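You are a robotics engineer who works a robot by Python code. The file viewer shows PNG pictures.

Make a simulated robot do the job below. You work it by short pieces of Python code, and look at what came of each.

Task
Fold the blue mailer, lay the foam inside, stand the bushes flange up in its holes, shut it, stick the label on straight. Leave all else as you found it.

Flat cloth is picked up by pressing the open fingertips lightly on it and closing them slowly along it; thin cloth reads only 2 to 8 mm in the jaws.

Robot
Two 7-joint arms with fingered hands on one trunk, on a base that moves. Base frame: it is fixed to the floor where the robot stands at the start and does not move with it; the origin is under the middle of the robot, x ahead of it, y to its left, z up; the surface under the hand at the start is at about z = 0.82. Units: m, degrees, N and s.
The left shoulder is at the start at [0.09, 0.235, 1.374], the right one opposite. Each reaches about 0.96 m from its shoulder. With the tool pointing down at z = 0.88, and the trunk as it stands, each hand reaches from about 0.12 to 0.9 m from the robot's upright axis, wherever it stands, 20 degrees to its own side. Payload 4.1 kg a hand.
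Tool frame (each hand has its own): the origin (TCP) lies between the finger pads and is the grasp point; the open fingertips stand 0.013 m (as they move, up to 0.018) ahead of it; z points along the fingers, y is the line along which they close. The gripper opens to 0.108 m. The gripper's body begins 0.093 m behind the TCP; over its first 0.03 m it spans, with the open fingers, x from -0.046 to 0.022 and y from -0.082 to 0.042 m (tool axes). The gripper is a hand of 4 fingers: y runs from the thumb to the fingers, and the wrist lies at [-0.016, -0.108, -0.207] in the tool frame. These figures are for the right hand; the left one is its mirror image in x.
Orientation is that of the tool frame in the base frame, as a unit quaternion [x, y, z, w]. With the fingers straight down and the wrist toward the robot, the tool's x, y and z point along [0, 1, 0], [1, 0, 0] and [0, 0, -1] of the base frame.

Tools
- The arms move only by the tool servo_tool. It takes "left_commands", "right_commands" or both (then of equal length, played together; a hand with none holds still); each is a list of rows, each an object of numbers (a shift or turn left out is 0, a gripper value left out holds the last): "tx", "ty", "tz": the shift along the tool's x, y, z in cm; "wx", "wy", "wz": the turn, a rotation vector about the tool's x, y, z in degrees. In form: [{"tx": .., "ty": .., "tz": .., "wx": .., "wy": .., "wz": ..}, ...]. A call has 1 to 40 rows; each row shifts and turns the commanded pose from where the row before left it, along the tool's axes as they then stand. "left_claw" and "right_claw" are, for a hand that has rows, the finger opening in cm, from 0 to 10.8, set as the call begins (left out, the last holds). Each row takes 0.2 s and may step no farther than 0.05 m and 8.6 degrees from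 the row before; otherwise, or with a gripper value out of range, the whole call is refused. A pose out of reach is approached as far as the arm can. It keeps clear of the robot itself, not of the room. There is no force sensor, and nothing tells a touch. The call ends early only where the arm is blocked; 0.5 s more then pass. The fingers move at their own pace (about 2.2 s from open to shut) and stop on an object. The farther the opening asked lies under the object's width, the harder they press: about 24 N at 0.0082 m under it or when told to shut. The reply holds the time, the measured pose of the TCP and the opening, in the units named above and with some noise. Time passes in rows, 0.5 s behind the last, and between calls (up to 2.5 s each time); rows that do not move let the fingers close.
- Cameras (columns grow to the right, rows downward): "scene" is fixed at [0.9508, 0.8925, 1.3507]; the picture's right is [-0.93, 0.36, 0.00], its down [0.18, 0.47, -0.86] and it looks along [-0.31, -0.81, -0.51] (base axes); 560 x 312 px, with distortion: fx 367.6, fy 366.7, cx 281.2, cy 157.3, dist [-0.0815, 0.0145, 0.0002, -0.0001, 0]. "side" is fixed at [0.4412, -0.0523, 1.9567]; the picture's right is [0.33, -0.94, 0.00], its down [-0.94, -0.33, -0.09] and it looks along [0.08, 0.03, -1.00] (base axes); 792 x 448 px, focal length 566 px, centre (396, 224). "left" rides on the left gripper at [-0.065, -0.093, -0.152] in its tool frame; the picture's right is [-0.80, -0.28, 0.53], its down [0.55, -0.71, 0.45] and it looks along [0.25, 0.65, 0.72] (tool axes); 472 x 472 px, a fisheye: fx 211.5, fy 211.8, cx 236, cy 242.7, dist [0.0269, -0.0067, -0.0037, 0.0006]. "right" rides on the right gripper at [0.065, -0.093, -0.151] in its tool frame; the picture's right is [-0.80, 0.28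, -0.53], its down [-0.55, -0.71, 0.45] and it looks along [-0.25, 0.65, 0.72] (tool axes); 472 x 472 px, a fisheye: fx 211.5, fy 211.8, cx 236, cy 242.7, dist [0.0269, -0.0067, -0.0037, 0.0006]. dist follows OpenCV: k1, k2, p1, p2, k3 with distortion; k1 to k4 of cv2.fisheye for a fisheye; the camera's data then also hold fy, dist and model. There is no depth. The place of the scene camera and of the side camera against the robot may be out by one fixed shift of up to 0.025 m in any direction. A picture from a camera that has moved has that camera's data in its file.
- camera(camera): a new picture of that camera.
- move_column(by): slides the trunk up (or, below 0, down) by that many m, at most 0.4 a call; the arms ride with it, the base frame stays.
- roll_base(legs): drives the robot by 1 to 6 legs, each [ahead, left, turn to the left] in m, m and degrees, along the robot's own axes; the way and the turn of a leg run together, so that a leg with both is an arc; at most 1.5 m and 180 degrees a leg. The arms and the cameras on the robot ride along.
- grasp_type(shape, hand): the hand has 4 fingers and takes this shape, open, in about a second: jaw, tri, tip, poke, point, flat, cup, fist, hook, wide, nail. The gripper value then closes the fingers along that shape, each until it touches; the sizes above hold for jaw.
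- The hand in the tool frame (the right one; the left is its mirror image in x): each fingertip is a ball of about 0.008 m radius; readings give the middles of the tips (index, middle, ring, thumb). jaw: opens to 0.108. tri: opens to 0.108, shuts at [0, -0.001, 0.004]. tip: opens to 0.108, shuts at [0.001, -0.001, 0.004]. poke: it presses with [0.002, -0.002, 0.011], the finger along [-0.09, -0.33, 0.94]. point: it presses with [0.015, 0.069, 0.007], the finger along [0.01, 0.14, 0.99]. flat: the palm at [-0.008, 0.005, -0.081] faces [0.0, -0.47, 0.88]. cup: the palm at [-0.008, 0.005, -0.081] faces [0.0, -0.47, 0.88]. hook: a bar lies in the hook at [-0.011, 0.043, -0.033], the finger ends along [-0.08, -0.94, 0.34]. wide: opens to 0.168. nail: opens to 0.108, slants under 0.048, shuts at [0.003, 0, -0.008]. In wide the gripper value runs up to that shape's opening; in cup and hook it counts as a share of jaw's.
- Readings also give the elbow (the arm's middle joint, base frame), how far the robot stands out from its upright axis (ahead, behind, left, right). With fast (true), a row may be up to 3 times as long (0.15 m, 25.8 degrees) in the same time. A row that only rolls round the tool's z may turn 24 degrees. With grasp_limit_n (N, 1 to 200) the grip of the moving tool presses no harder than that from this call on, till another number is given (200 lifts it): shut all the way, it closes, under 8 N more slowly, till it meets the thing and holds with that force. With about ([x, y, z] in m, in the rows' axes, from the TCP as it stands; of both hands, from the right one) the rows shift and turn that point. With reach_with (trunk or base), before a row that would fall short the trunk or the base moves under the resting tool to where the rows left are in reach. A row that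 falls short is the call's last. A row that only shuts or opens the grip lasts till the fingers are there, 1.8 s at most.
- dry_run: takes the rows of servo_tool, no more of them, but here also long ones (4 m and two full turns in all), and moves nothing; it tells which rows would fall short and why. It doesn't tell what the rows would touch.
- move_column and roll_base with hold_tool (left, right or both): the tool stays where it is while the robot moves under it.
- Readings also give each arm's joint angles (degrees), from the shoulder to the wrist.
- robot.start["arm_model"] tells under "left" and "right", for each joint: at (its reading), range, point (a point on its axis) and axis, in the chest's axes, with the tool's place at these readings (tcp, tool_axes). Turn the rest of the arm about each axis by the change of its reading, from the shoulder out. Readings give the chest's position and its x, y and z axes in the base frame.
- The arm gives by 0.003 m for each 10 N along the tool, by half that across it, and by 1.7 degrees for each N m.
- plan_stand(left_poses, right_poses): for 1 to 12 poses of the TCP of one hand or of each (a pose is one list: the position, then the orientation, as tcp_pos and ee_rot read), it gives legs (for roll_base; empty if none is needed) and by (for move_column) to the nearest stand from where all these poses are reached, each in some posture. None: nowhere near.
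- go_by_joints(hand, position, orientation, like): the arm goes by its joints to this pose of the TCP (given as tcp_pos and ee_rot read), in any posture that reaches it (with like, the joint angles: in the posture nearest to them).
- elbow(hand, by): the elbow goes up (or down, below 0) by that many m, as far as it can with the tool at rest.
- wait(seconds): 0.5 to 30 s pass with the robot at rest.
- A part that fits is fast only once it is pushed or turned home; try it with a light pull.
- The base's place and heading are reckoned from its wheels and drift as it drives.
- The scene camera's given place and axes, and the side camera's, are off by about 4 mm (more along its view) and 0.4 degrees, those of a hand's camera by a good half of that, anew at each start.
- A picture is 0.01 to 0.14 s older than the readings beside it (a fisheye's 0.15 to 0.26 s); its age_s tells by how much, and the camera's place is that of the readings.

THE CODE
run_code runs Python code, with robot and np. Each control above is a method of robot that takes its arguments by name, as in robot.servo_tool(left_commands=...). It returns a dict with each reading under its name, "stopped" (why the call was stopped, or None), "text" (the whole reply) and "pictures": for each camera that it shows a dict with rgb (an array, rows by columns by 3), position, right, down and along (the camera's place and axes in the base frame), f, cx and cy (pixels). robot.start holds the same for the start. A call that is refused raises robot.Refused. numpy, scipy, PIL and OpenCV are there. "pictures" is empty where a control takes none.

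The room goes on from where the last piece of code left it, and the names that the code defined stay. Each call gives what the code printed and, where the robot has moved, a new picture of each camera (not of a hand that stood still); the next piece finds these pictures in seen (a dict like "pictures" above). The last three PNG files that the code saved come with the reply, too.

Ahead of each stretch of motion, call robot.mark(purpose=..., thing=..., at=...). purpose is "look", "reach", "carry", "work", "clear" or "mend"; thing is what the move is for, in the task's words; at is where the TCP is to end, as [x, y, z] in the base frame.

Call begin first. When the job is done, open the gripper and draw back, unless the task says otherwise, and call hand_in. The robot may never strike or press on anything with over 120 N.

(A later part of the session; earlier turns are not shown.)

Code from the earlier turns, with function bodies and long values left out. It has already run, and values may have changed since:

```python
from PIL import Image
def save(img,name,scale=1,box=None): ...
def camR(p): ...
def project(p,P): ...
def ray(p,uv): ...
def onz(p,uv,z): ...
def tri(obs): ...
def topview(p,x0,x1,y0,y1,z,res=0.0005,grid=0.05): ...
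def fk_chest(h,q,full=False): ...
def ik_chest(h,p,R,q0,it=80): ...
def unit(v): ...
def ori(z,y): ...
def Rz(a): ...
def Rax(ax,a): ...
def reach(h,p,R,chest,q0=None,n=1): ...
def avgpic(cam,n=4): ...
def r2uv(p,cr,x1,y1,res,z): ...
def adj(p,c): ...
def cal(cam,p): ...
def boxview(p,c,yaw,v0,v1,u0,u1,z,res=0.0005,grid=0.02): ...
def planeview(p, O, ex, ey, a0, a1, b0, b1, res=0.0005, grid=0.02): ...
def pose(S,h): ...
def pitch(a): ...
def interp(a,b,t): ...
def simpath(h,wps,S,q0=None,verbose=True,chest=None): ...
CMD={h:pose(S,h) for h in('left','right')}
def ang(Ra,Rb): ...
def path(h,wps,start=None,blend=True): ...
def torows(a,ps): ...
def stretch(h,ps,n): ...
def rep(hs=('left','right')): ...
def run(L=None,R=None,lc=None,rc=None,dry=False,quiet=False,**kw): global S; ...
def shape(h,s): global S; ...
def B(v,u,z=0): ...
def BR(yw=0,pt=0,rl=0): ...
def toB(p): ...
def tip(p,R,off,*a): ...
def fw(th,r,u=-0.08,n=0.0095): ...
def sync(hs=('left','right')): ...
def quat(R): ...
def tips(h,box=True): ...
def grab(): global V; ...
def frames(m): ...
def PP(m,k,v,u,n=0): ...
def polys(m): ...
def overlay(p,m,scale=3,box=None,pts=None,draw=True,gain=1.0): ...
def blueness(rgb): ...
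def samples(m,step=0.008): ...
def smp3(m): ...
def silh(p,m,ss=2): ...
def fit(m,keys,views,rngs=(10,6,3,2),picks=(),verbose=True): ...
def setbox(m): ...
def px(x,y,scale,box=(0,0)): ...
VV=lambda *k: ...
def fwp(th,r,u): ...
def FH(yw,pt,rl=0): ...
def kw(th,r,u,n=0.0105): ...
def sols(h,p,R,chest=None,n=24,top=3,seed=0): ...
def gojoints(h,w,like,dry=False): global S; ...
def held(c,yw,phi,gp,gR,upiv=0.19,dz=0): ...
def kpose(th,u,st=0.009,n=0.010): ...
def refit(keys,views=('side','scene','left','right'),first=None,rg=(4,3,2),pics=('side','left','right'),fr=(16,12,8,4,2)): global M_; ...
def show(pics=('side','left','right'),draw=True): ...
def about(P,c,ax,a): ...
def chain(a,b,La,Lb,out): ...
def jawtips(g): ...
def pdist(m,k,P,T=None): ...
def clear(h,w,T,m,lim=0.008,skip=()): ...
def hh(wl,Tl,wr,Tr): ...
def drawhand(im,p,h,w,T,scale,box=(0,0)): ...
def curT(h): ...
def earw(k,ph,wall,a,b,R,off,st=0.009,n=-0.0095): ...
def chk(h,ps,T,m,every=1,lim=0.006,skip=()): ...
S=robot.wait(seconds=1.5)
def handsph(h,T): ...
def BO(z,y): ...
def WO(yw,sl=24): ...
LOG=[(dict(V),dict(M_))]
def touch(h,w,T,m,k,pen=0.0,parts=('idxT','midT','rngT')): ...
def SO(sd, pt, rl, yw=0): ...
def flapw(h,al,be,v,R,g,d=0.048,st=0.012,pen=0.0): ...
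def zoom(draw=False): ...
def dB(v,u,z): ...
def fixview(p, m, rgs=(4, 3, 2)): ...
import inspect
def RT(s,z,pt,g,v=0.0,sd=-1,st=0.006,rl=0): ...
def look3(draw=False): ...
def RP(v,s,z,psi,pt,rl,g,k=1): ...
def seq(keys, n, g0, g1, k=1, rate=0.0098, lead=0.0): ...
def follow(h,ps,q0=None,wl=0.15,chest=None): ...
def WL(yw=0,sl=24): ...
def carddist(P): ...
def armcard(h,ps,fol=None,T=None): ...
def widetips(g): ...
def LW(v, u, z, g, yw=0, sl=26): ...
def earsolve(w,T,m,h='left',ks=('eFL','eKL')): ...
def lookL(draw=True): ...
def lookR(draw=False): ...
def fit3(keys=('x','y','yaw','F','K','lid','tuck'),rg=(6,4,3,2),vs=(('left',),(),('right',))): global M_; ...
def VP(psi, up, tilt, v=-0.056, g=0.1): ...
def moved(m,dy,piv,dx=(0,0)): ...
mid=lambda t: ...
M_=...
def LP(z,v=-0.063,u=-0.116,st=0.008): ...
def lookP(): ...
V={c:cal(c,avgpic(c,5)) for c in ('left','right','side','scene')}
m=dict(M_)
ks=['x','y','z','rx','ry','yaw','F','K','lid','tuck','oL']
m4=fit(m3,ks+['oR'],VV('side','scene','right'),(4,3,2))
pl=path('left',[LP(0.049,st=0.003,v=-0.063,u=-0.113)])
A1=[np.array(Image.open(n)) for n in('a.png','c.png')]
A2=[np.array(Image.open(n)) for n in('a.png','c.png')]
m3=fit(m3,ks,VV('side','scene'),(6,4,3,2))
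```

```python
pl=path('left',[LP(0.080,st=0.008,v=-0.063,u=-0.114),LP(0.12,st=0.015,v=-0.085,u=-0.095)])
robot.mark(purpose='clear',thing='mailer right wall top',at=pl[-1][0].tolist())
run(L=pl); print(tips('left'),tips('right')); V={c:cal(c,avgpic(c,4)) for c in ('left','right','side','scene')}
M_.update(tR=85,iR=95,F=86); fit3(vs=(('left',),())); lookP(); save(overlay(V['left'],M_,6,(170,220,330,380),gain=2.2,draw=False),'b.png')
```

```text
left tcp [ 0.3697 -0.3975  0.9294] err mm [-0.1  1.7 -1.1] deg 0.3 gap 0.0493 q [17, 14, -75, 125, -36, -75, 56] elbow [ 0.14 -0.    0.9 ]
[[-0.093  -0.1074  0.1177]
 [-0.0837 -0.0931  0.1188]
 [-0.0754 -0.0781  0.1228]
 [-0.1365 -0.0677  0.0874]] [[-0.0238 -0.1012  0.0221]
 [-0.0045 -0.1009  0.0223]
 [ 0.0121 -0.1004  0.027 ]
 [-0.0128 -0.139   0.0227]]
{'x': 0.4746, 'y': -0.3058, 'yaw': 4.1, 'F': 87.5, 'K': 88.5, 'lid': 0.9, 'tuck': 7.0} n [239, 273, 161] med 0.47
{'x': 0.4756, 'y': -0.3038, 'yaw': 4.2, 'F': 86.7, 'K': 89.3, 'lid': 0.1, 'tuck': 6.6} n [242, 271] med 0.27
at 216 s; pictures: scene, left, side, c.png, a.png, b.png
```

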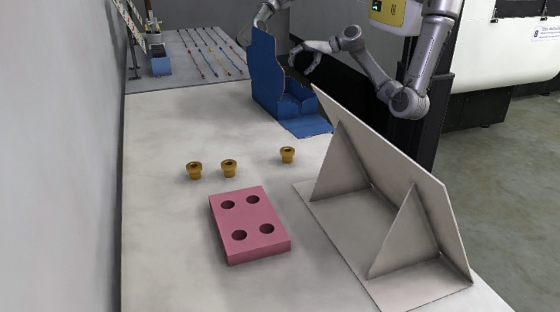

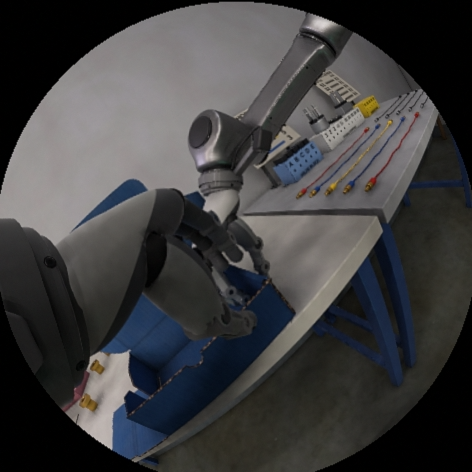

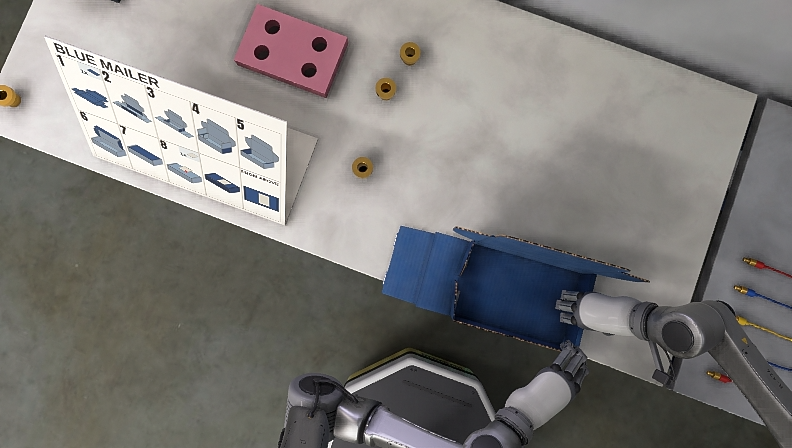

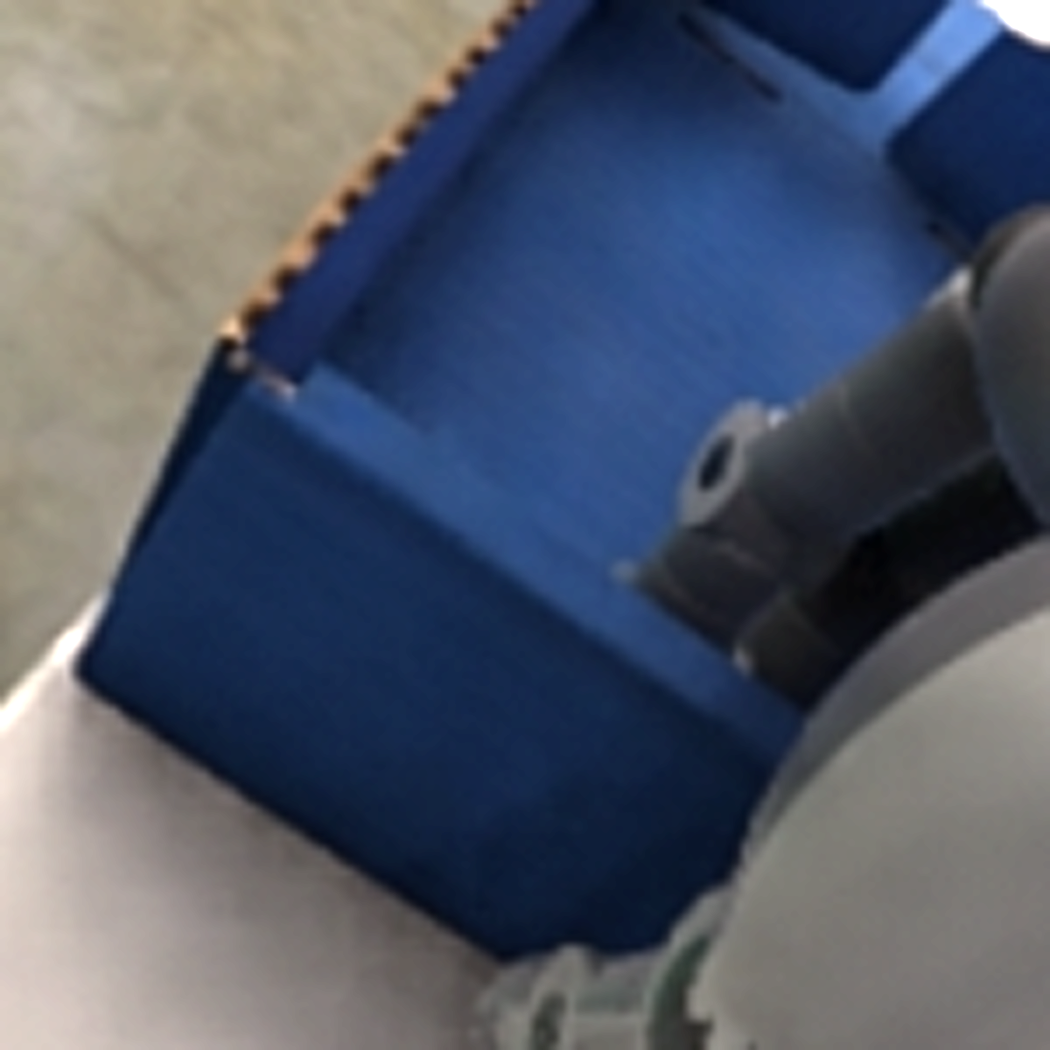

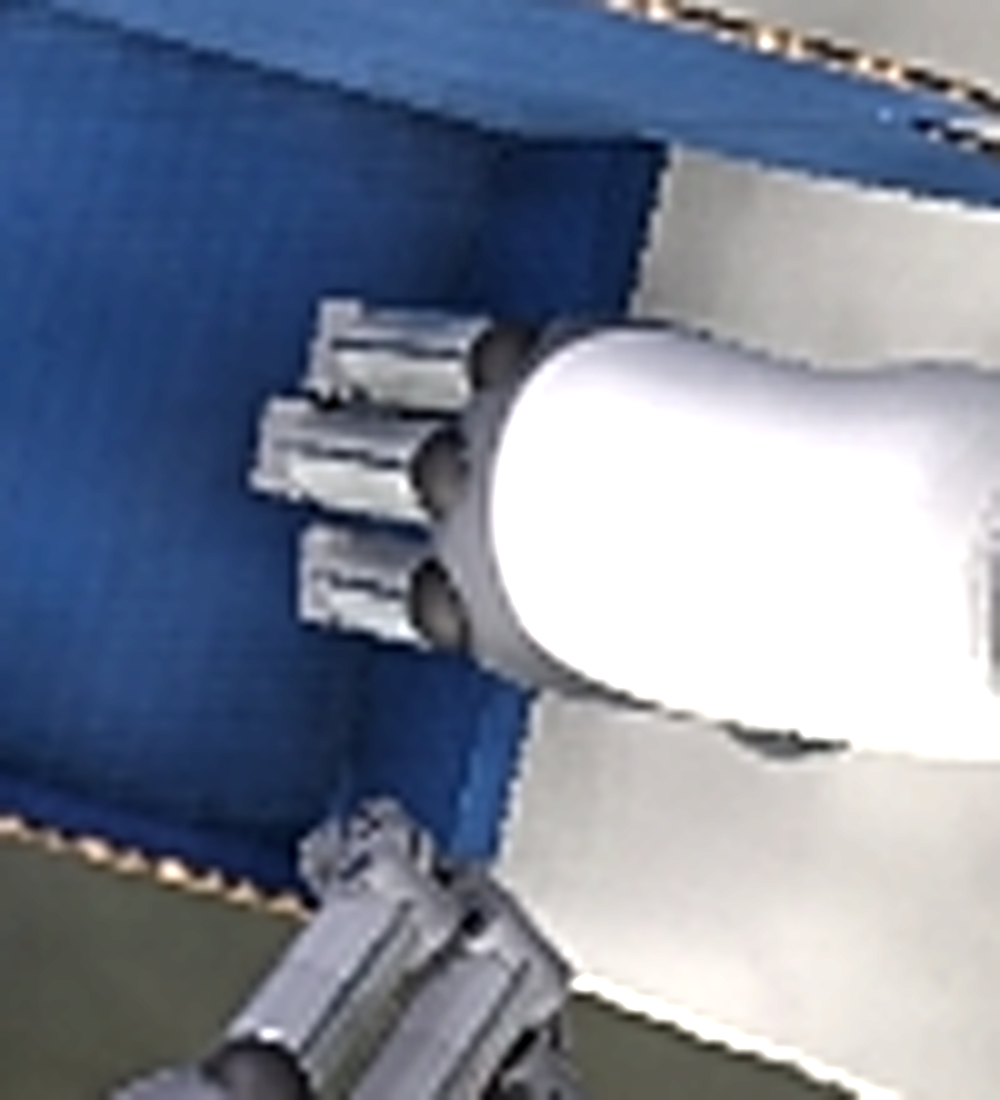

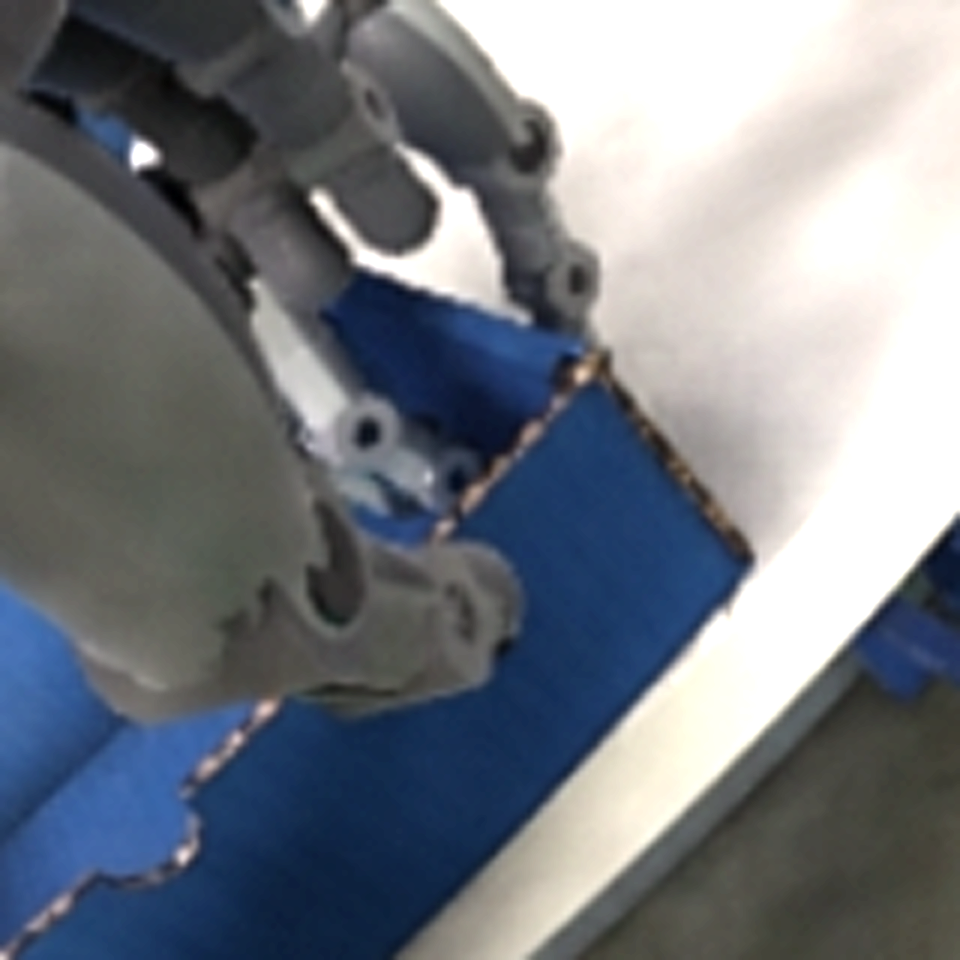

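```python
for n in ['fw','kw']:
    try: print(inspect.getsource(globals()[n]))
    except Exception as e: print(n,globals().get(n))
print(type(LOG), (LOG[-6:] if isinstance(LOG,list) else LOG))
import linecache
ks_=[k for k in linecache.cache if 'site-packages' not in k and '/lib/' not in k]; print(ks_[-80:])
```

```text
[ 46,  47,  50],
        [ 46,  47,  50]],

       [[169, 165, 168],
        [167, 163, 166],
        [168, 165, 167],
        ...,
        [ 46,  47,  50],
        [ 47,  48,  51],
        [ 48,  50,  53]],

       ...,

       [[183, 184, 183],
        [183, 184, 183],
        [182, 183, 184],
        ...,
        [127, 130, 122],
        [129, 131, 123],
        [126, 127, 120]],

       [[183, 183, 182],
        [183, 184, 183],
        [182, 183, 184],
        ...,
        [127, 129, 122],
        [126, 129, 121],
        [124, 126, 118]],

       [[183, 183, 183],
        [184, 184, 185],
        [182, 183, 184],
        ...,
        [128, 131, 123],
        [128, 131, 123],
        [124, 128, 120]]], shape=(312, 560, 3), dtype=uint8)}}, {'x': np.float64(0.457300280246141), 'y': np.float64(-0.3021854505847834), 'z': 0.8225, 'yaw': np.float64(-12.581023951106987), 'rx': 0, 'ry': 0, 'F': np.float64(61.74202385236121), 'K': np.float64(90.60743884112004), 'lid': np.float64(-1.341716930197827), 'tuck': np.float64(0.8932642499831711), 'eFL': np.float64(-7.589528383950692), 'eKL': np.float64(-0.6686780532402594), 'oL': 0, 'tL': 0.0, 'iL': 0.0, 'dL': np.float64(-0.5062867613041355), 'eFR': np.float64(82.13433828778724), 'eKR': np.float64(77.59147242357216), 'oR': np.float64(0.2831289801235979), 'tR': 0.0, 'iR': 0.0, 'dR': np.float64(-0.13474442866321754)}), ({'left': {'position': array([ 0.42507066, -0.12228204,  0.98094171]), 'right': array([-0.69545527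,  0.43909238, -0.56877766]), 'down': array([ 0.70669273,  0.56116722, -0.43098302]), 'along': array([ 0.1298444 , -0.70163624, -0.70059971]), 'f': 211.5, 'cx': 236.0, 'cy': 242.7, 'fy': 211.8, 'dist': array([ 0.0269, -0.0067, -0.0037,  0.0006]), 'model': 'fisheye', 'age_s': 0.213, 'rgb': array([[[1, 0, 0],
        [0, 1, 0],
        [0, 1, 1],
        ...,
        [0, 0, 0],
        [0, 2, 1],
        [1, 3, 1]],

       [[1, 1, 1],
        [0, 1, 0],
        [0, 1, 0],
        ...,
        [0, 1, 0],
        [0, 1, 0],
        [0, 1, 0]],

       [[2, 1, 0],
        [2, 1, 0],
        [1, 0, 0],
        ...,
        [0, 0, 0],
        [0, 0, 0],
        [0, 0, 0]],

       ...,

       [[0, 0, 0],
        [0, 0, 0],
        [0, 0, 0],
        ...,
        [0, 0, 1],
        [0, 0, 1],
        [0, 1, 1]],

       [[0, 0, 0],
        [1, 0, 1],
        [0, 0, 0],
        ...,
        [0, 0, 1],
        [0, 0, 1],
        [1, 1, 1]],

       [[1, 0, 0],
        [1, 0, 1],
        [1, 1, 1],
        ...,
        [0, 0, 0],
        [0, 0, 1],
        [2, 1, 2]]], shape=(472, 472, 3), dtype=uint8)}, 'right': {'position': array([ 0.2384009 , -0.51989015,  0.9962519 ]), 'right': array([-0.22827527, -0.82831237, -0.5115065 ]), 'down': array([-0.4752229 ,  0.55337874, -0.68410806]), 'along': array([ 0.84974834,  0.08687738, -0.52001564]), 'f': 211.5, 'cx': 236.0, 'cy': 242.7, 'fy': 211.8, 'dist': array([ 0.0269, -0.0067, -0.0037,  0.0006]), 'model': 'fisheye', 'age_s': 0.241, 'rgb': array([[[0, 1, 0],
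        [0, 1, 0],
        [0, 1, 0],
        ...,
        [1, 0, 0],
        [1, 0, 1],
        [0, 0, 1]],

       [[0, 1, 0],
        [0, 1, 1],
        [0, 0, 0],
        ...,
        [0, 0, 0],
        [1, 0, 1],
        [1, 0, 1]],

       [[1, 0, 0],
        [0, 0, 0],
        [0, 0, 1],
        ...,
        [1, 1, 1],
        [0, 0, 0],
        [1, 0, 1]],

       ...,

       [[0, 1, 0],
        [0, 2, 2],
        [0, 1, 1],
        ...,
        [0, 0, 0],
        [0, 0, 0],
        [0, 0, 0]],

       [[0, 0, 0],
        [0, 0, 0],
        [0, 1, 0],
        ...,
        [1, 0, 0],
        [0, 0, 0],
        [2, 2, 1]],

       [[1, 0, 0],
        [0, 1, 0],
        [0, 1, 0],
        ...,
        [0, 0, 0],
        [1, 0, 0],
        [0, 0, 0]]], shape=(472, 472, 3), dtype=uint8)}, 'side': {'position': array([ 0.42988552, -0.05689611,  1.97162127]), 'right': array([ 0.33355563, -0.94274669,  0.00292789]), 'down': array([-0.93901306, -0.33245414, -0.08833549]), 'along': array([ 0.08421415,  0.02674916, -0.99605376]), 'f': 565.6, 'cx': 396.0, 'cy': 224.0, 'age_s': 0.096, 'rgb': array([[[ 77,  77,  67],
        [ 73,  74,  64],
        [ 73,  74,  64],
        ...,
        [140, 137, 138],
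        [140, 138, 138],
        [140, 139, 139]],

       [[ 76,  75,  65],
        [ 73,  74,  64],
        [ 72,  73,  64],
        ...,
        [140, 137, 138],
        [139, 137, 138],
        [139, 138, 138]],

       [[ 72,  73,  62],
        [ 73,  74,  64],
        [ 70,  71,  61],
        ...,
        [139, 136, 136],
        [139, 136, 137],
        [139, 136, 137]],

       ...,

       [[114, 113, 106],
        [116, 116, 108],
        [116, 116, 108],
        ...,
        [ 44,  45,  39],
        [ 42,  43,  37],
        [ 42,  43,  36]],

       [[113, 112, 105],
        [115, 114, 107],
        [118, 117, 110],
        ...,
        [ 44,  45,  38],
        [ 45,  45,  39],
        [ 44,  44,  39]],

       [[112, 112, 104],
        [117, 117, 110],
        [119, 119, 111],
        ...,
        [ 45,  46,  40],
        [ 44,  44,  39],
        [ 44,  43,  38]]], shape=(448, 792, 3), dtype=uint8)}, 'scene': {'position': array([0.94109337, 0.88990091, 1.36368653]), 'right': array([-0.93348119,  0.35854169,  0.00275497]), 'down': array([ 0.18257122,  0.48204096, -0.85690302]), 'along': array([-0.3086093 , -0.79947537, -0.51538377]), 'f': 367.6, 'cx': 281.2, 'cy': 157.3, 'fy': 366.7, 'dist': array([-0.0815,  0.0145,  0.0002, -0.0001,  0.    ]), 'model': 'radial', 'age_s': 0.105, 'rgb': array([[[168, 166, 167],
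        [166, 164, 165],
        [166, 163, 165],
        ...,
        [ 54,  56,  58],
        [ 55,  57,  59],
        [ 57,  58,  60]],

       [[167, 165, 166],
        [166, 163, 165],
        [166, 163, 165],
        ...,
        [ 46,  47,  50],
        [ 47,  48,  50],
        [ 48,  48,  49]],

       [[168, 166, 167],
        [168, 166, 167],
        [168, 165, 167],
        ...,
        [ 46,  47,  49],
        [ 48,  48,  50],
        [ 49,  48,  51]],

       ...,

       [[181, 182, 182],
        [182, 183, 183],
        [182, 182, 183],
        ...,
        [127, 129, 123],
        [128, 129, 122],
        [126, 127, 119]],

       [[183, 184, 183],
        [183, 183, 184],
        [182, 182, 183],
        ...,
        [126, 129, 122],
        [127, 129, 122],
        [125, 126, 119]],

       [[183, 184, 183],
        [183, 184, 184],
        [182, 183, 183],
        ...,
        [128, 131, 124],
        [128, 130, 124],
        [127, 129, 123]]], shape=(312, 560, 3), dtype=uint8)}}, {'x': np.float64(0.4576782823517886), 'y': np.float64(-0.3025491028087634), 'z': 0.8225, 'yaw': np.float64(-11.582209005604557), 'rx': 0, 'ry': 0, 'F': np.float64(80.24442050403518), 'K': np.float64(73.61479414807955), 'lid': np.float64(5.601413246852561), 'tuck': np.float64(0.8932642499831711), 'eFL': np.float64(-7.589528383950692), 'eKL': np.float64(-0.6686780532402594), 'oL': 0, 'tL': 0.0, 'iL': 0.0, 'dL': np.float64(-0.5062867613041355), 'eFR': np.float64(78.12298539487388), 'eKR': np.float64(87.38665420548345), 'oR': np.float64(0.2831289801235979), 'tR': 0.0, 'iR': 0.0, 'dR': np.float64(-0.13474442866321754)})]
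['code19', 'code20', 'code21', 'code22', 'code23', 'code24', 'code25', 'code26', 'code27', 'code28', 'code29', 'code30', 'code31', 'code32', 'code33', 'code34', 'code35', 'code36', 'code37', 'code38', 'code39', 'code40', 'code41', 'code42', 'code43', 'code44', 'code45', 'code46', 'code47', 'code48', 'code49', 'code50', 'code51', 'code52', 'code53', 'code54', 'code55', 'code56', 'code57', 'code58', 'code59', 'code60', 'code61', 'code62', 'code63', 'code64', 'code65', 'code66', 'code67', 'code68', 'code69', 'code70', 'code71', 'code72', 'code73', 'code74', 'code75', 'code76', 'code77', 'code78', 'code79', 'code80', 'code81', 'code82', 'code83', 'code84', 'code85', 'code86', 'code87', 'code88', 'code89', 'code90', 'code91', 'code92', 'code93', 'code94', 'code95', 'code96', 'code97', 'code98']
at 216 s; pictures: none, as the robot has not moved
```

```python
setbox(M_); wRh=(B(-0.006,-0.041,0.003),BR(90,-1.3,-2))
pR=path('right',[(CMD['right'][0]+dB(0,0.002,0.064),CMD['right'][1],0.03),(B(-0.006,-0.06,0.10),BR(90,-1,-1),0.03),(B(-0.006,-0.041,0.075),wRh[1],0.03),(B(-0.006,-0.041,0.02),wRh[1],0.025),wRh+(0.009,)])
for i,w in enumerate(pR): 
    c_=clear('right',w,jawtips(min(0.09,0.022+0.0098*(i+1))),M_,0.006)
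    if c_: print(i,c_)
m2,f=moved(M_,2.5,(-0.006,-0.041),(-0.010,0)); pD=[moved(M_,2.5*t,(-0.006,-0.041),(-0.010*t,0))[1](wRh) for t in np.linspace(0,1,5)[1:]]
Mnow=dict(M_); M_=dict(m2); setbox(M_); g=0.055
print('flap front edge',np.round(PP(M_,'iL',-0.072,0.24),3))
def planW():
    return [flapw('left',0,0,-0.052,SO(1,25,78),g,0.04),flapw('left',15,0,-0.054,SO(1,27,70),g,0.042),flapw('left',35,0,-0.044,SO(1,32,50),g,0.045),flapw('left',60,0,-0.016,SO(1,38,25),g),flapw('left',80,0,-0.003,SO(1,38,8),g),flapw('left',90,0,0.0,SO(1,36,0),g)]
W=planW()
for w,m in W: print(np.round(toB(w[0]),3),np.round(w[0]+w[1]@(jawtips(g)[0]*[-1,1,1]),3),clear('left',w,jawtips(g),m,0.012),hh(w,jawtips(g),pD[-1],jawtips(.09)))
w0=W[0][0]; mid=lambda t: interp(CMD['left'],w0[:2],t)[1]
preW=[(B(-0.14,0.03,0.12),mid(0.3),0.04),(w0[0]+dB(-0.08,-0.07,0.07),mid(0.75),0.04),(w0[0]+dB(-0.06,-0.01,0.0),w0[1],0.03),(w0[0]+dB(-0.04,0,-0.008),w0[1],0.02)]
pre=path('left',preW); chk('left',pre,jawtips(g),M_,lim=0.012); print(len(pre),len(pR),len(pD))
rest=path('left',[(w0[0]+[0,0,-0.008],w0[1],0.015)]+[w for w,m in W],start=pre[-1])
fo=follow('left',pre+rest); print(fo[len(pre)-1],fo[-1],max(o[1] for o in fo),max(o[2] for o in fo),min(armcard('left',pre+rest,fo)))
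print([hh(a,jawtips(g),b,jawtips(0.07)) for a,b in list(zip(pre,pR))[:6]])
d=run(L=pre+rest,R=pR+pD,dry=True); M_=Mnow; setbox(M_)
```

```text
7 ['base:idxT 6']
8 ['base:idxT -2', 'table:idxT 0']
9 ['base:midT -8', 'table:idxT -8']
flap front edge [ 0.364 -0.075  0.822]
[-0.043  0.27  -0.047] [ 0.38  -0.076  0.77 ] ['iL:rngT 0', 'table:thbT -55'] rngT-mid 208
[-0.046  0.277 -0.019] [ 0.375 -0.07   0.8  ] ['iL:rngT 0', 'table:thbT -30'] rngT-mid 208
[-0.039  0.274  0.019] [ 0.379 -0.071  0.845] ['iL:rng -2', 'table:thbT 0'] midT-mid 201
[-0.017  0.229  0.076] [ 0.407 -0.111  0.912] ['iL:midT 0'] midT-mid 161
[-0.01   0.183  0.099] [ 0.424 -0.156  0.94 ] ['iL:midT 0'] midT-mid 125
[-0.01   0.16   0.105] [ 0.429 -0.178  0.946] ['iL:midT 0'] midT-mid 108
14 10 4
([28, 66, -96, 91, -130, -55, 98], 3, 0.0) ([92, 58, -144, 108, -104, -49, 169], 4, 48.0) 12 48.0 116
['rngT-idx 50', 'rngT-idx 66', 'rngT-idx 81', 'rngT-idx 93', 'rngT-idx 96', 'rngT-idx 106']
every row is in reach
left fingertips at the last pose, as now bent (base frame): [[0.43, -0.175, 0.943], [0.447, -0.174, 0.945], [0.465, -0.17, 0.948], [0.435, -0.121, 0.907]]
right fingertips at the last pose, as now bent (base frame): [[0.448, -0.328, 0.821], [0.467, -0.326, 0.823], [0.484, -0.324, 0.828], [0.462, -0.365, 0.824]]
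at 216 s; pictures: scene, side
```

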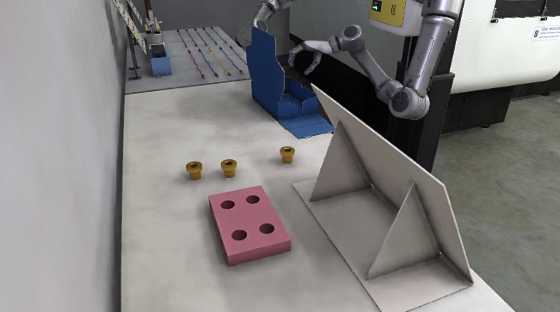

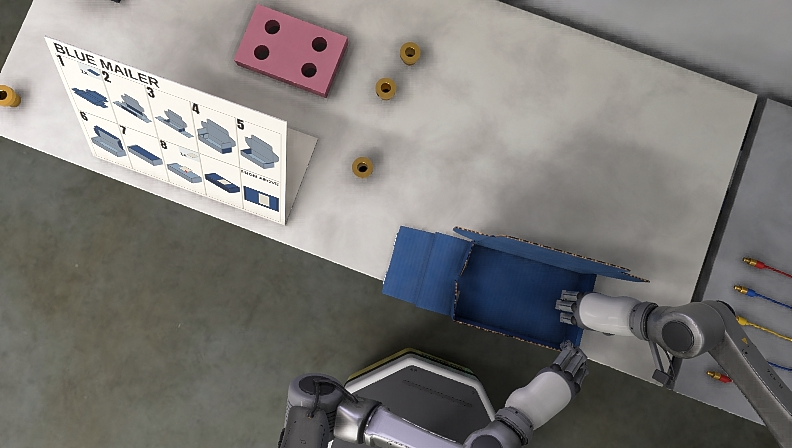

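```python
M_=dict(m2); setbox(M_)
def planW():
    return [flapw('left',0,0,-0.052,SO(1,8,75),g,0.04),flapw('left',15,0,-0.054,SO(1,14,68),g,0.042),flapw('left',35,0,-0.044,SO(1,27,50),g,0.045),flapw('left',60,0,-0.016,SO(1,36,25),g),flapw('left',80,0,-0.003,SO(1,37,8),g),flapw('left',90,0,0.0,SO(1,36,0),g)]
W=planW()
for w,m in W:
    T=jawtips(g)*[-1,1,1]; print(np.round([w[0]+w[1]@T[i] for i in (0,2,3)],3).tolist(),clear('left',w,jawtips(g),m,0.012)); print('    ',[(round(a),b,c) for a,b,c in sols('left',w[0],w[1],top=3,n=14)[0]])
wF=RT(0.0145,0.022,0,0.008,sd=1); print([(round(a),b,c) for a,b,c in sols('left',wF[0],wF[1],top=3,n=14)[0]])
print(S['left_joint angles'])
M_=Mnow; setbox(M_)
```

```text
[[0.379, -0.076, 0.768], [0.385, -0.076, 0.805], [0.382, -0.006, 0.775]] ['iL:rngT 0']
     [(45, [11, 65, -73, 99, -116, -39, 84], [0.08, 0.28, 1.08]), (40, [-24, 37, -28, 104, -20, 19, -42], [-0.11, 0.16, 0.97]), (39, [-27, 21, -9, 98, -61, 36, -12], [-0.14, 0.07, 0.93])]
[[0.374, -0.069, 0.797], [0.384, -0.067, 0.833], [0.384, 0.001, 0.801]] ['iL:rngT -0']
     [(41, [-25, 33, -13, 102, -59, 35, 3], [-0.12, 0.14, 0.96]), (41, [-25, 32, -11, 102, -62, 37, 4], [-0.12, 0.13, 0.96]), (41, [-24, 37, -17, 103, -52, 30, -2], [-0.11, 0.16, 0.97])]
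[[0.379, -0.071, 0.845], [0.4, -0.067, 0.876], [0.402, -0.004, 0.833]] ['iL:rng -6', 'table:thbT 4']
     [(42, [-15, 46, -14, 102, -58, 46, 31], [-0.04, 0.21, 0.99]), (41, [-14, 52, -22, 103, -48, 40, 24], [-0.03, 0.24, 1.02]), (39, [-12, 57, -28, 105, -39, 34, 17], [-0.02, 0.26, 1.04])]
[[0.407, -0.11, 0.911], [0.439, -0.104, 0.93], [0.426, -0.049, 0.879]] ['iL:midT 0']
     [(44, [0, 52, -22, 100, -54, 53, 63], [0.05, 0.24, 1.02]), (43, [3, 59, -31, 101, -43, 46, 56], [0.07, 0.26, 1.05]), (42, [5, 62, -37, 102, -37, 43, 51], [0.07, 0.28, 1.07])]
[[0.424, -0.155, 0.94], [0.46, -0.149, 0.948], [0.433, -0.097, 0.901]] ['iL:midT 0']
     [(45, [11, 52, -29, 99, -54, 53, 85], [0.11, 0.23, 1.02]), (44, [14, 57, -37, 100, -45, 47, 79], [0.12, 0.25, 1.05]), (43, [15, 60, -41, 101, -41, 44, 76], [0.13, 0.26, 1.07])]
[[0.429, -0.178, 0.946], [0.466, -0.172, 0.95], [0.433, -0.12, 0.906]] ['iL:midT 0']
     [(46, [15, 52, -33, 98, -55, 52, 95], [0.14, 0.23, 1.03]), (45, [18, 56, -41, 99, -47, 47, 90], [0.15, 0.25, 1.06]), (44, [20, 58, -43, 100, -45, 45, 88], [0.15, 0.25, 1.06])]
[(34, [38, 49, -54, 99, -96, 55, 138], [0.26, 0.19, 1.08]), (34, [41, 51, -58, 99, -94, 52, 138], [0.26, 0.2, 1.09]), (33, [42, 52, -60, 99, -93, 50, 139], [0.27, 0.2, 1.1])]
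[16.7, 13.6, -74.8, 124.7, -35.5, -75.4, 55.6]
at 216 s; pictures: none, as the robot has not moved
```

```python
def jsim(h,w,like,T,m,other=None,n=16,lim=0.015,show_=True):
    ch=np.array(S['chest position']); CR=np.array(S['chest axes']).T
    q,e=ik_chest(h,CR.T@(w[0]-ch),CR.T@w[1],like); qa=np.array(S[h+'_joint angles']); print('to',np.round(q),'err %.4f'%e)
    for t in np.linspace(0,1,n+1)[1:]:
        Tt,A_=fk_chest(h,qa+(q-qa)*t); ww=(CR@Tt+ch,CR@A_); c_=clear(h,ww,T,m,lim); s_=''
        if other: s_=hh(ww,T,*other) if h=='left' else hh(*other,ww,T)
        if show_: print('  ',np.round(ww[0],2),c_,s_)
    return q
M_=dict(m2); setbox(M_); W=planW(); w0=W[0][0]
wPre=(w0[0]+dB(-0.07,0,0.0),w0[1]); M_=Mnow; setbox(M_)
q=jsim('left',wPre,[-28,30,-13,108,-59,30,3],jawtips(0.05),M_,(pose(S,'right'),curT('right')))
```

```text
to [-37.  19.  -9. 102. -58.  38. -18.] err 0.0000
   [ 0.38 -0.39  0.93] [] midT-palm 25
   [ 0.4  -0.37  0.93] ['F:thbT 15'] midT-palm 15
   [ 0.41 -0.36  0.92] ['F:thbT -0'] idxT-idx 11
   [ 0.43 -0.34  0.92] ['F:thbT 2'] idxT-idx 14
   [ 0.44 -0.32  0.91] ['F:thbT 4'] idxT-mid 27
   [ 0.44 -0.3   0.9 ] ['F:thbT 2'] idxT-mid 39
   [ 0.45 -0.27  0.89] ['F:thbT -4'] idxT-mid 55
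   [ 0.45 -0.25  0.88] ['F:thb -13', 'eFL:thb 14'] idxT-mid 76
   [ 0.44 -0.22  0.86] ['base:thbT 13', 'F:thb -13', 'eFL:thb -10', 'oL:thbT 15'] idxT-mid 98
   [ 0.44 -0.2   0.85] ['base:thbT 12', 'F:idx -11', 'eFL:thbT 5', 'oL:thbT 1', 'table:thbT 4'] idx-mid 122
   [ 0.43 -0.17  0.84] ['base:idxT 10', 'F:idx -9', 'eFL:rngT -5', 'oL:thbT -8', 'tL:thbT 14', 'table:thbT -7'] mid-mid 148
   [ 0.41 -0.15  0.82] ['base:idxT 1', 'F:mid -12', 'eFL:midT -11', 'oL:idxT -6', 'tL:thbT -6', 'iL:thbT -6', 'table:thbT -18'] mid-mid 177
   [ 0.39 -0.12  0.81] ['oL:midT -5', 'iL:thbT 10', 'table:idxT -19'] mid-idx 209
   [ 0.37 -0.1   0.8 ] ['oL:rngT 1', 'tL:rngT 3', 'iL:rngT 4'] mid-idx 244
   [ 0.34 -0.07  0.79] [] rng-idx 281
   [ 0.31 -0.05  0.78] [] rng-idx 320
at 216 s; pictures: none, as the robot has not moved
```

```python
def fkw(h,q):
    ch=np.array(S['chest position']); CR=np.array(S['chest axes']).T; Tt,A_=fk_chest(h,np.array(q,float)); return (CR@Tt+ch,CR@A_)
qa=np.array(S['left_joint angles']); qf=q
for q1 in ([-8,22,-55,122,-40,-45,35],[-12,25,-45,120,-42,-25,25],[-18,25,-38,118,-45,-10,15]):
    w1=fkw('left',q1); print(q1,np.round(w1[0],3),'wrist',np.round(w1[0]+w1[1]@[0.016,-0.108,-0.207],2))
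    ps=path('left',[w1+(0.04,)]); print('  cart',len(ps),[clear('left',w,jawtips(0.05),M_,0.015) for w in ps],follow('left',ps)[-1])
    print('  joint',[(np.round(fkw('left',np.array(q1)+(qf-q1)*t)[0],2).tolist(),clear('left',fkw('left',np.array(q1)+(qf-q1)*t),jawtips(0.05),m2,0.02)) for t in np.linspace(0,1,6)[1:]])
```

```text
[-8, 22, -55, 122, -40, -45, 35] [ 0.381 -0.261  0.845] wrist [ 0.2  -0.18  0.97]
  cart 5 [[], ['F:idxT 8'], ['F:idxT -9'], ['F:idxT -10'], ['F:idxT -11']] ([10, 35, -73, 122, -45, -58, 61], 4, 0.0)
  joint [([0.4, -0.22, 0.84], ['base:thbT -7', 'F:thbT -9', 'eFL:thbT -5', 'oL:thbT 0']), ([0.4, -0.18, 0.83], ['base:idxT 4', 'F:idx -8', 'eFL:rngT -1', 'eKL:rngT 15', 'oL:thbT -10', 'table:thbT -18']), ([0.39, -0.14, 0.81], ['base:idxT 6', 'F:idx -1', 'eFL:mid -3', 'oL:idxT -9', 'tL:thbT 4', 'iL:thbT -0', 'table:idxT -13']), ([0.36, -0.09, 0.79], ['oL:midT -0', 'tL:rngT -4', 'iL:rngT -5']), ([0.31, -0.05, 0.78], [])]
[-12, 25, -45, 120, -42, -25, 25] [ 0.41  -0.218  0.863] wrist [ 0.22 -0.12  0.95]
  cart 5 [[], [], ['F:thbT 8'], ['F:thbT -4'], ['base:thbT 11', 'F:thbT -10', 'eFL:thbT -8', 'oL:thbT 11', 'table:thbT 13']] ([12, 45, -72, 118, -60, -46, 67], 8, 0.0)
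  joint [([0.41, -0.19, 0.85], ['F:idx -2', 'eFL:rngT 5', 'eKL:rngT 14', 'oL:thbT 2', 'table:thbT 4']), ([0.4, -0.15, 0.84], ['base:idxT 11', 'F:idx -9', 'eFL:midT -11', 'oL:thbT -8', 'tL:thbT -7', 'iL:thbT -2', 'table:thbT -8']), ([0.38, -0.12, 0.82], ['F:mid 18', 'eFL:mid 18', 'oL:idxT -9', 'tL:midT 16', 'iL:thbT -3', 'table:midT 6']), ([0.35, -0.08, 0.8], ['oL:midT 5', 'tL:rngT 3', 'iL:rngT -2']), ([0.31, -0.05, 0.78], [])]
[-18, 25, -38, 118, -45, -10, 15] [ 0.402 -0.189  0.861] wrist [ 0.2  -0.09  0.93]
  cart 6 [[], [], ['F:idxT 8'], ['F:idxT 3'], ['F:thbT -6', 'eFL:thbT -2'], ['F:idxT -7', 'eFL:rngT 5', 'oL:thbT 11', 'table:thbT 13']] ([14, 52, -74, 116, -74, -44, 73], 10, 0.0)
  joint [([0.4, -0.16, 0.85], ['F:idx -12', 'eFL:midT -8', 'oL:thbT 0', 'tL:thbT 6', 'iL:thbT 11', 'table:thbT 3']), ([0.39, -0.13, 0.83], ['base:idxT 19', 'F:mid 3', 'eFL:mid 3', 'oL:idxT 3', 'tL:thbT 5', 'iL:thbT -9', 'table:idxT 6']), ([0.37, -0.1, 0.81], ['oL:idxT -4', 'tL:midT 3', 'iL:thbT 5']), ([0.34, -0.08, 0.8], ['oL:rngT 15', 'tL:rngT 11', 'iL:rngT 4']), ([0.31, -0.05, 0.78], [])]
at 216 s; pictures: none, as the robot has not moved
```

```python
M_=dict(m2); setbox(M_); g=0.052; Tg=jawtips(g); Tm=Tg*[-1,1,1]
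def flapL(al,be,v,R,d,k=0,st=0.012,pen=0.0,g=g):
    m=dict(M_); m['oL']=al; m['tL']=m['iL']=be/2; T=jawtips(g)
    w=tip(PP(m,'iL',v,0.196+d,-0.0095),R,T[k]*[-1,1,1],st,6.5)
    return touch('left',w,T,m,'iL',pen),m
def planW():
    Ra,Rb=WL(15,6),SO(1,36,0); I=lambda t: interp((np.zeros(3),WL(15,18)),(np.zeros(3),Rb),t)[1]
    return [flapL(0,0,-0.054,Ra,0.054),flapL(20,0,-0.054,WL(15,18),0.054),flapL(40,0,-0.045,I(0.3),0.052),flapL(60,0,-0.033,I(0.6),0.05),flapL(78,0,-0.024,I(0.85),0.048),flapL(90,0,-0.018,Rb,0.048)]
def edgeclear(h,w,T):
    nm,C,r=handsph(h,T); P=C@w[1].T+w[0]; ex=0.409+0.03*P[:,1]
    d=np.hypot(np.maximum(ex-P[:,0],0),np.maximum(P[:,2]-0.821,0))-r; return '%s %.0f'%(nm[d.argmin()],d.min()*1e3)
W=planW()
for w,m in W: print(np.round([toB(w[0]+w[1]@Tm[i]) for i in (0,2,3)],3).tolist(),[c for c in clear('left',w,Tg,m,0.012) if 'table' not in c],edgeclear('left',w,Tg))
w0=W[0][0]; mid=lambda t: interp(CMD['left'],w0[:2],t)[1]
preW=[(B(-0.14,0.03,0.12),mid(0.3),0.04),(w0[0]+dB(-0.06,-0.04,0.085),mid(0.75),0.04),(w0[0]+dB(-0.055,0.015,0.01),w0[1],0.03),(w0[0]+dB(-0.04,0.008,-0.008),w0[1],0.02)]
pre=path('left',preW); print(len(pre),[([c for c in clear('left',w,Tg,M_,0.012) if 'table' not in c],edgeclear('left',w,Tg)) for w in pre[-6:]])
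rest=path('left',[(w0[0]+[0,0,-0.008],w0[1],0.015)]+[w for w,m in W],start=pre[-1]); print(len(rest),[edgeclear('left',w,Tg) for w in rest[:12]])
fo=follow('left',pre+rest); print(fo[len(pre)-1],fo[len(pre)+8],fo[len(pre)+14],fo[-1],max(o[1] for o in fo),max(o[2] for o in fo),min(armcard('left',pre+rest,fo)))
d=run(L=pre+rest,dry=True); M_=Mnow; setbox(M_)
```

```text
[[-0.054, 0.25, -0.012], [-0.056, 0.258, -0.049], [-0.119, 0.235, -0.022]] ['iL:idxT 0'] mid 10
[[-0.054, 0.245, 0.035], [-0.057, 0.26, 0.001], [-0.12, 0.232, 0.026]] ['iL:idxT 0'] rng 20
[[-0.045, 0.224, 0.074], [-0.03, 0.243, 0.046], [-0.103, 0.237, 0.042]] ['iL:idxT 0'] rngT 40
[[-0.033, 0.191, 0.103], [-0.004, 0.207, 0.087], [-0.067, 0.229, 0.059]] ['iL:idxT 0'] thbT 63
[[-0.024, 0.155, 0.118], [0.012, 0.163, 0.115], [-0.031, 0.206, 0.074]] ['iL:idxT 0'] thbT 69
[[-0.018, 0.13, 0.123], [0.019, 0.132, 0.127], [-0.008, 0.185, 0.085]] ['iL:midT 0'] thbT 79
14 [([], 'rngT 85'), ([], 'rngT 78'), ([], 'rng 68'), ([], 'mid 65'), ([], 'mid 62'), ([], 'mid 50')]
24 ['mid 36', 'mid 21', 'mid 10', 'mid 10', 'mid 10', 'mid 12', 'rng 17', 'rngT 19', 'rngT 19', 'rngT 22', 'rngT 28', 'rngT 36']
([-31, 31, -24, 101, -9, 27, 108], 3, 0.0) ([-26, 42, -26, 116, -12, 8, 107], 4, 0.0) ([-12, 53, -31, 109, -20, 26, 96], 3, 0.0) ([21, 59, -46, 100, -42, 43, 86], 4, 0.0) 12 0.0 121
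every row is in reach
left fingertips at the last pose, as now bent (base frame): [[0.431, -0.176, 0.945], [0.448, -0.175, 0.946], [0.466, -0.171, 0.95], [0.436, -0.122, 0.908]]
at 216 s; pictures: scene, side
```

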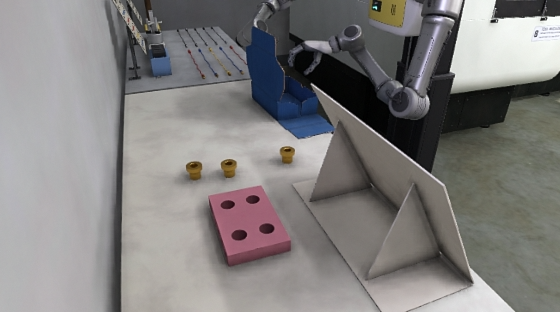

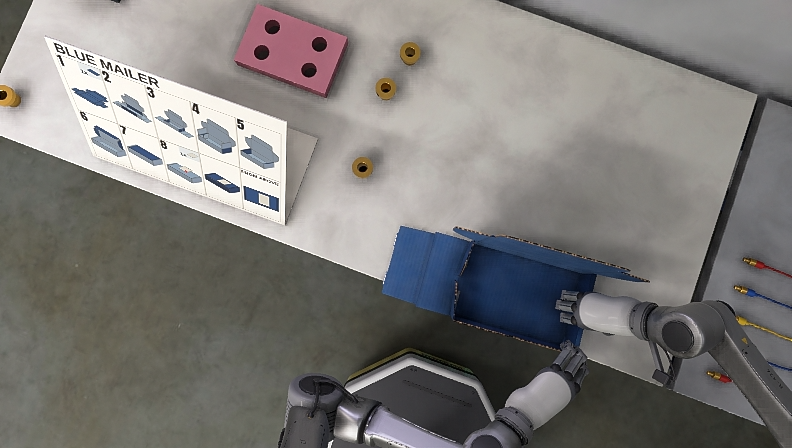

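```python
M_=dict(m2); setbox(M_)
def planW():
    Ra,Rb=WL(20,6),SO(1,36,0); I=lambda t: interp((np.zeros(3),WL(18,18)),(np.zeros(3),Rb),t)[1]
    return [flapL(0,0,-0.054,Ra,0.054),flapL(20,0,-0.054,WL(18,18),0.054),flapL(40,0,-0.047,I(0.3),0.052),flapL(60,0,-0.038,I(0.6),0.05),flapL(78,0,-0.028,I(0.85),0.048),flapL(90,0,-0.022,Rb,0.048)]
W=planW(); w0=W[0][0]; mid=lambda t: interp(CMD['left'],w0[:2],t)[1]
preW=[(B(-0.14,0.03,0.12),mid(0.3),0.04),(w0[0]+dB(-0.06,-0.04,0.085),mid(0.75),0.04),(w0[0]+dB(-0.05,0.012,0.008),w0[1],0.03),(w0[0]+dB(-0.04,0.008,-0.008),w0[1],0.02)]
pre=path('left',preW); M_=dict(Mnow); setbox(M_); chk('left',pre,Tg,M_,lim=0.012)
d=run(L=pre,R=pR+pD,dry=True)
if 'every row' in d['text']:
    robot.mark(purpose='reach',thing='mailer left side wall',at=pre[-1][0].tolist())
    run(L=pre,R=pR+pD,rc=9.0,grasp_limit_n=200); M_=dict(m2); grab(); fit3(rg=(10,8,6,4,3,2),vs=(('left',),())); print(tips('left'),tips('right'))
    save(overlay(V['side'],M_,3,(300,170,700,420),gain=1.3),'a.png'); save(overlay(V['left'],M_,2.3,gain=1.4),'b.png'); save(overlay(V['right'],M_,2.3,gain=1.5,draw=False),'c.png')
```

```text
every row is in reach
left fingertips at the last pose, as now bent (base frame): [[0.339, -0.059, 0.802], [0.339, -0.056, 0.785], [0.337, -0.05, 0.768], [0.279, -0.085, 0.791]]
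right fingertips at the last pose, as now bent (base frame): [[0.448, -0.328, 0.821], [0.467, -0.326, 0.823], [0.484, -0.324, 0.828], [0.462, -0.365, 0.824]]
left tcp [ 0.3086 -0.0668  0.7938] err mm [ 0.7  3.2 -0.9] deg 0.1 gap 0.0493 q [-34, 23, -18, 100, -19, 27, 114] elbow [-0.18  0.07  0.96]
right tcp [ 0.4631 -0.344   0.834 ] err mm [1.  2.1 7.5] deg 2.2 gap 0.0884 q [56, 46, -78, 90, -80, 42, 123] elbow [ 0.33 -0.74  1.13]
{'x': 0.4729, 'y': -0.3042, 'yaw': 4.3, 'F': 87.9, 'K': 87.8, 'lid': 1.9, 'tuck': 6.2} n [256, 262, 258] med 0.5
{'x': 0.4742, 'y': -0.3032, 'yaw': 4.5, 'F': 86.9, 'K': 89.3, 'lid': 0.3, 'tuck': 6.5} n [253, 265] med 0.27
[[-0.1141  0.2559 -0.0227]
 [-0.1142  0.2585 -0.0396]
 [-0.1154  0.2642 -0.0562]
 [-0.1758  0.2342 -0.0329]] [[-0.0229  0.0131  0.0062]
 [-0.0057  0.0147  0.0076]
 [ 0.0114  0.0146  0.0125]
 [-0.0068 -0.0918  0.0089]]
at 220 s; pictures: scene, right, left, side, a.png, b.png, c.png
```

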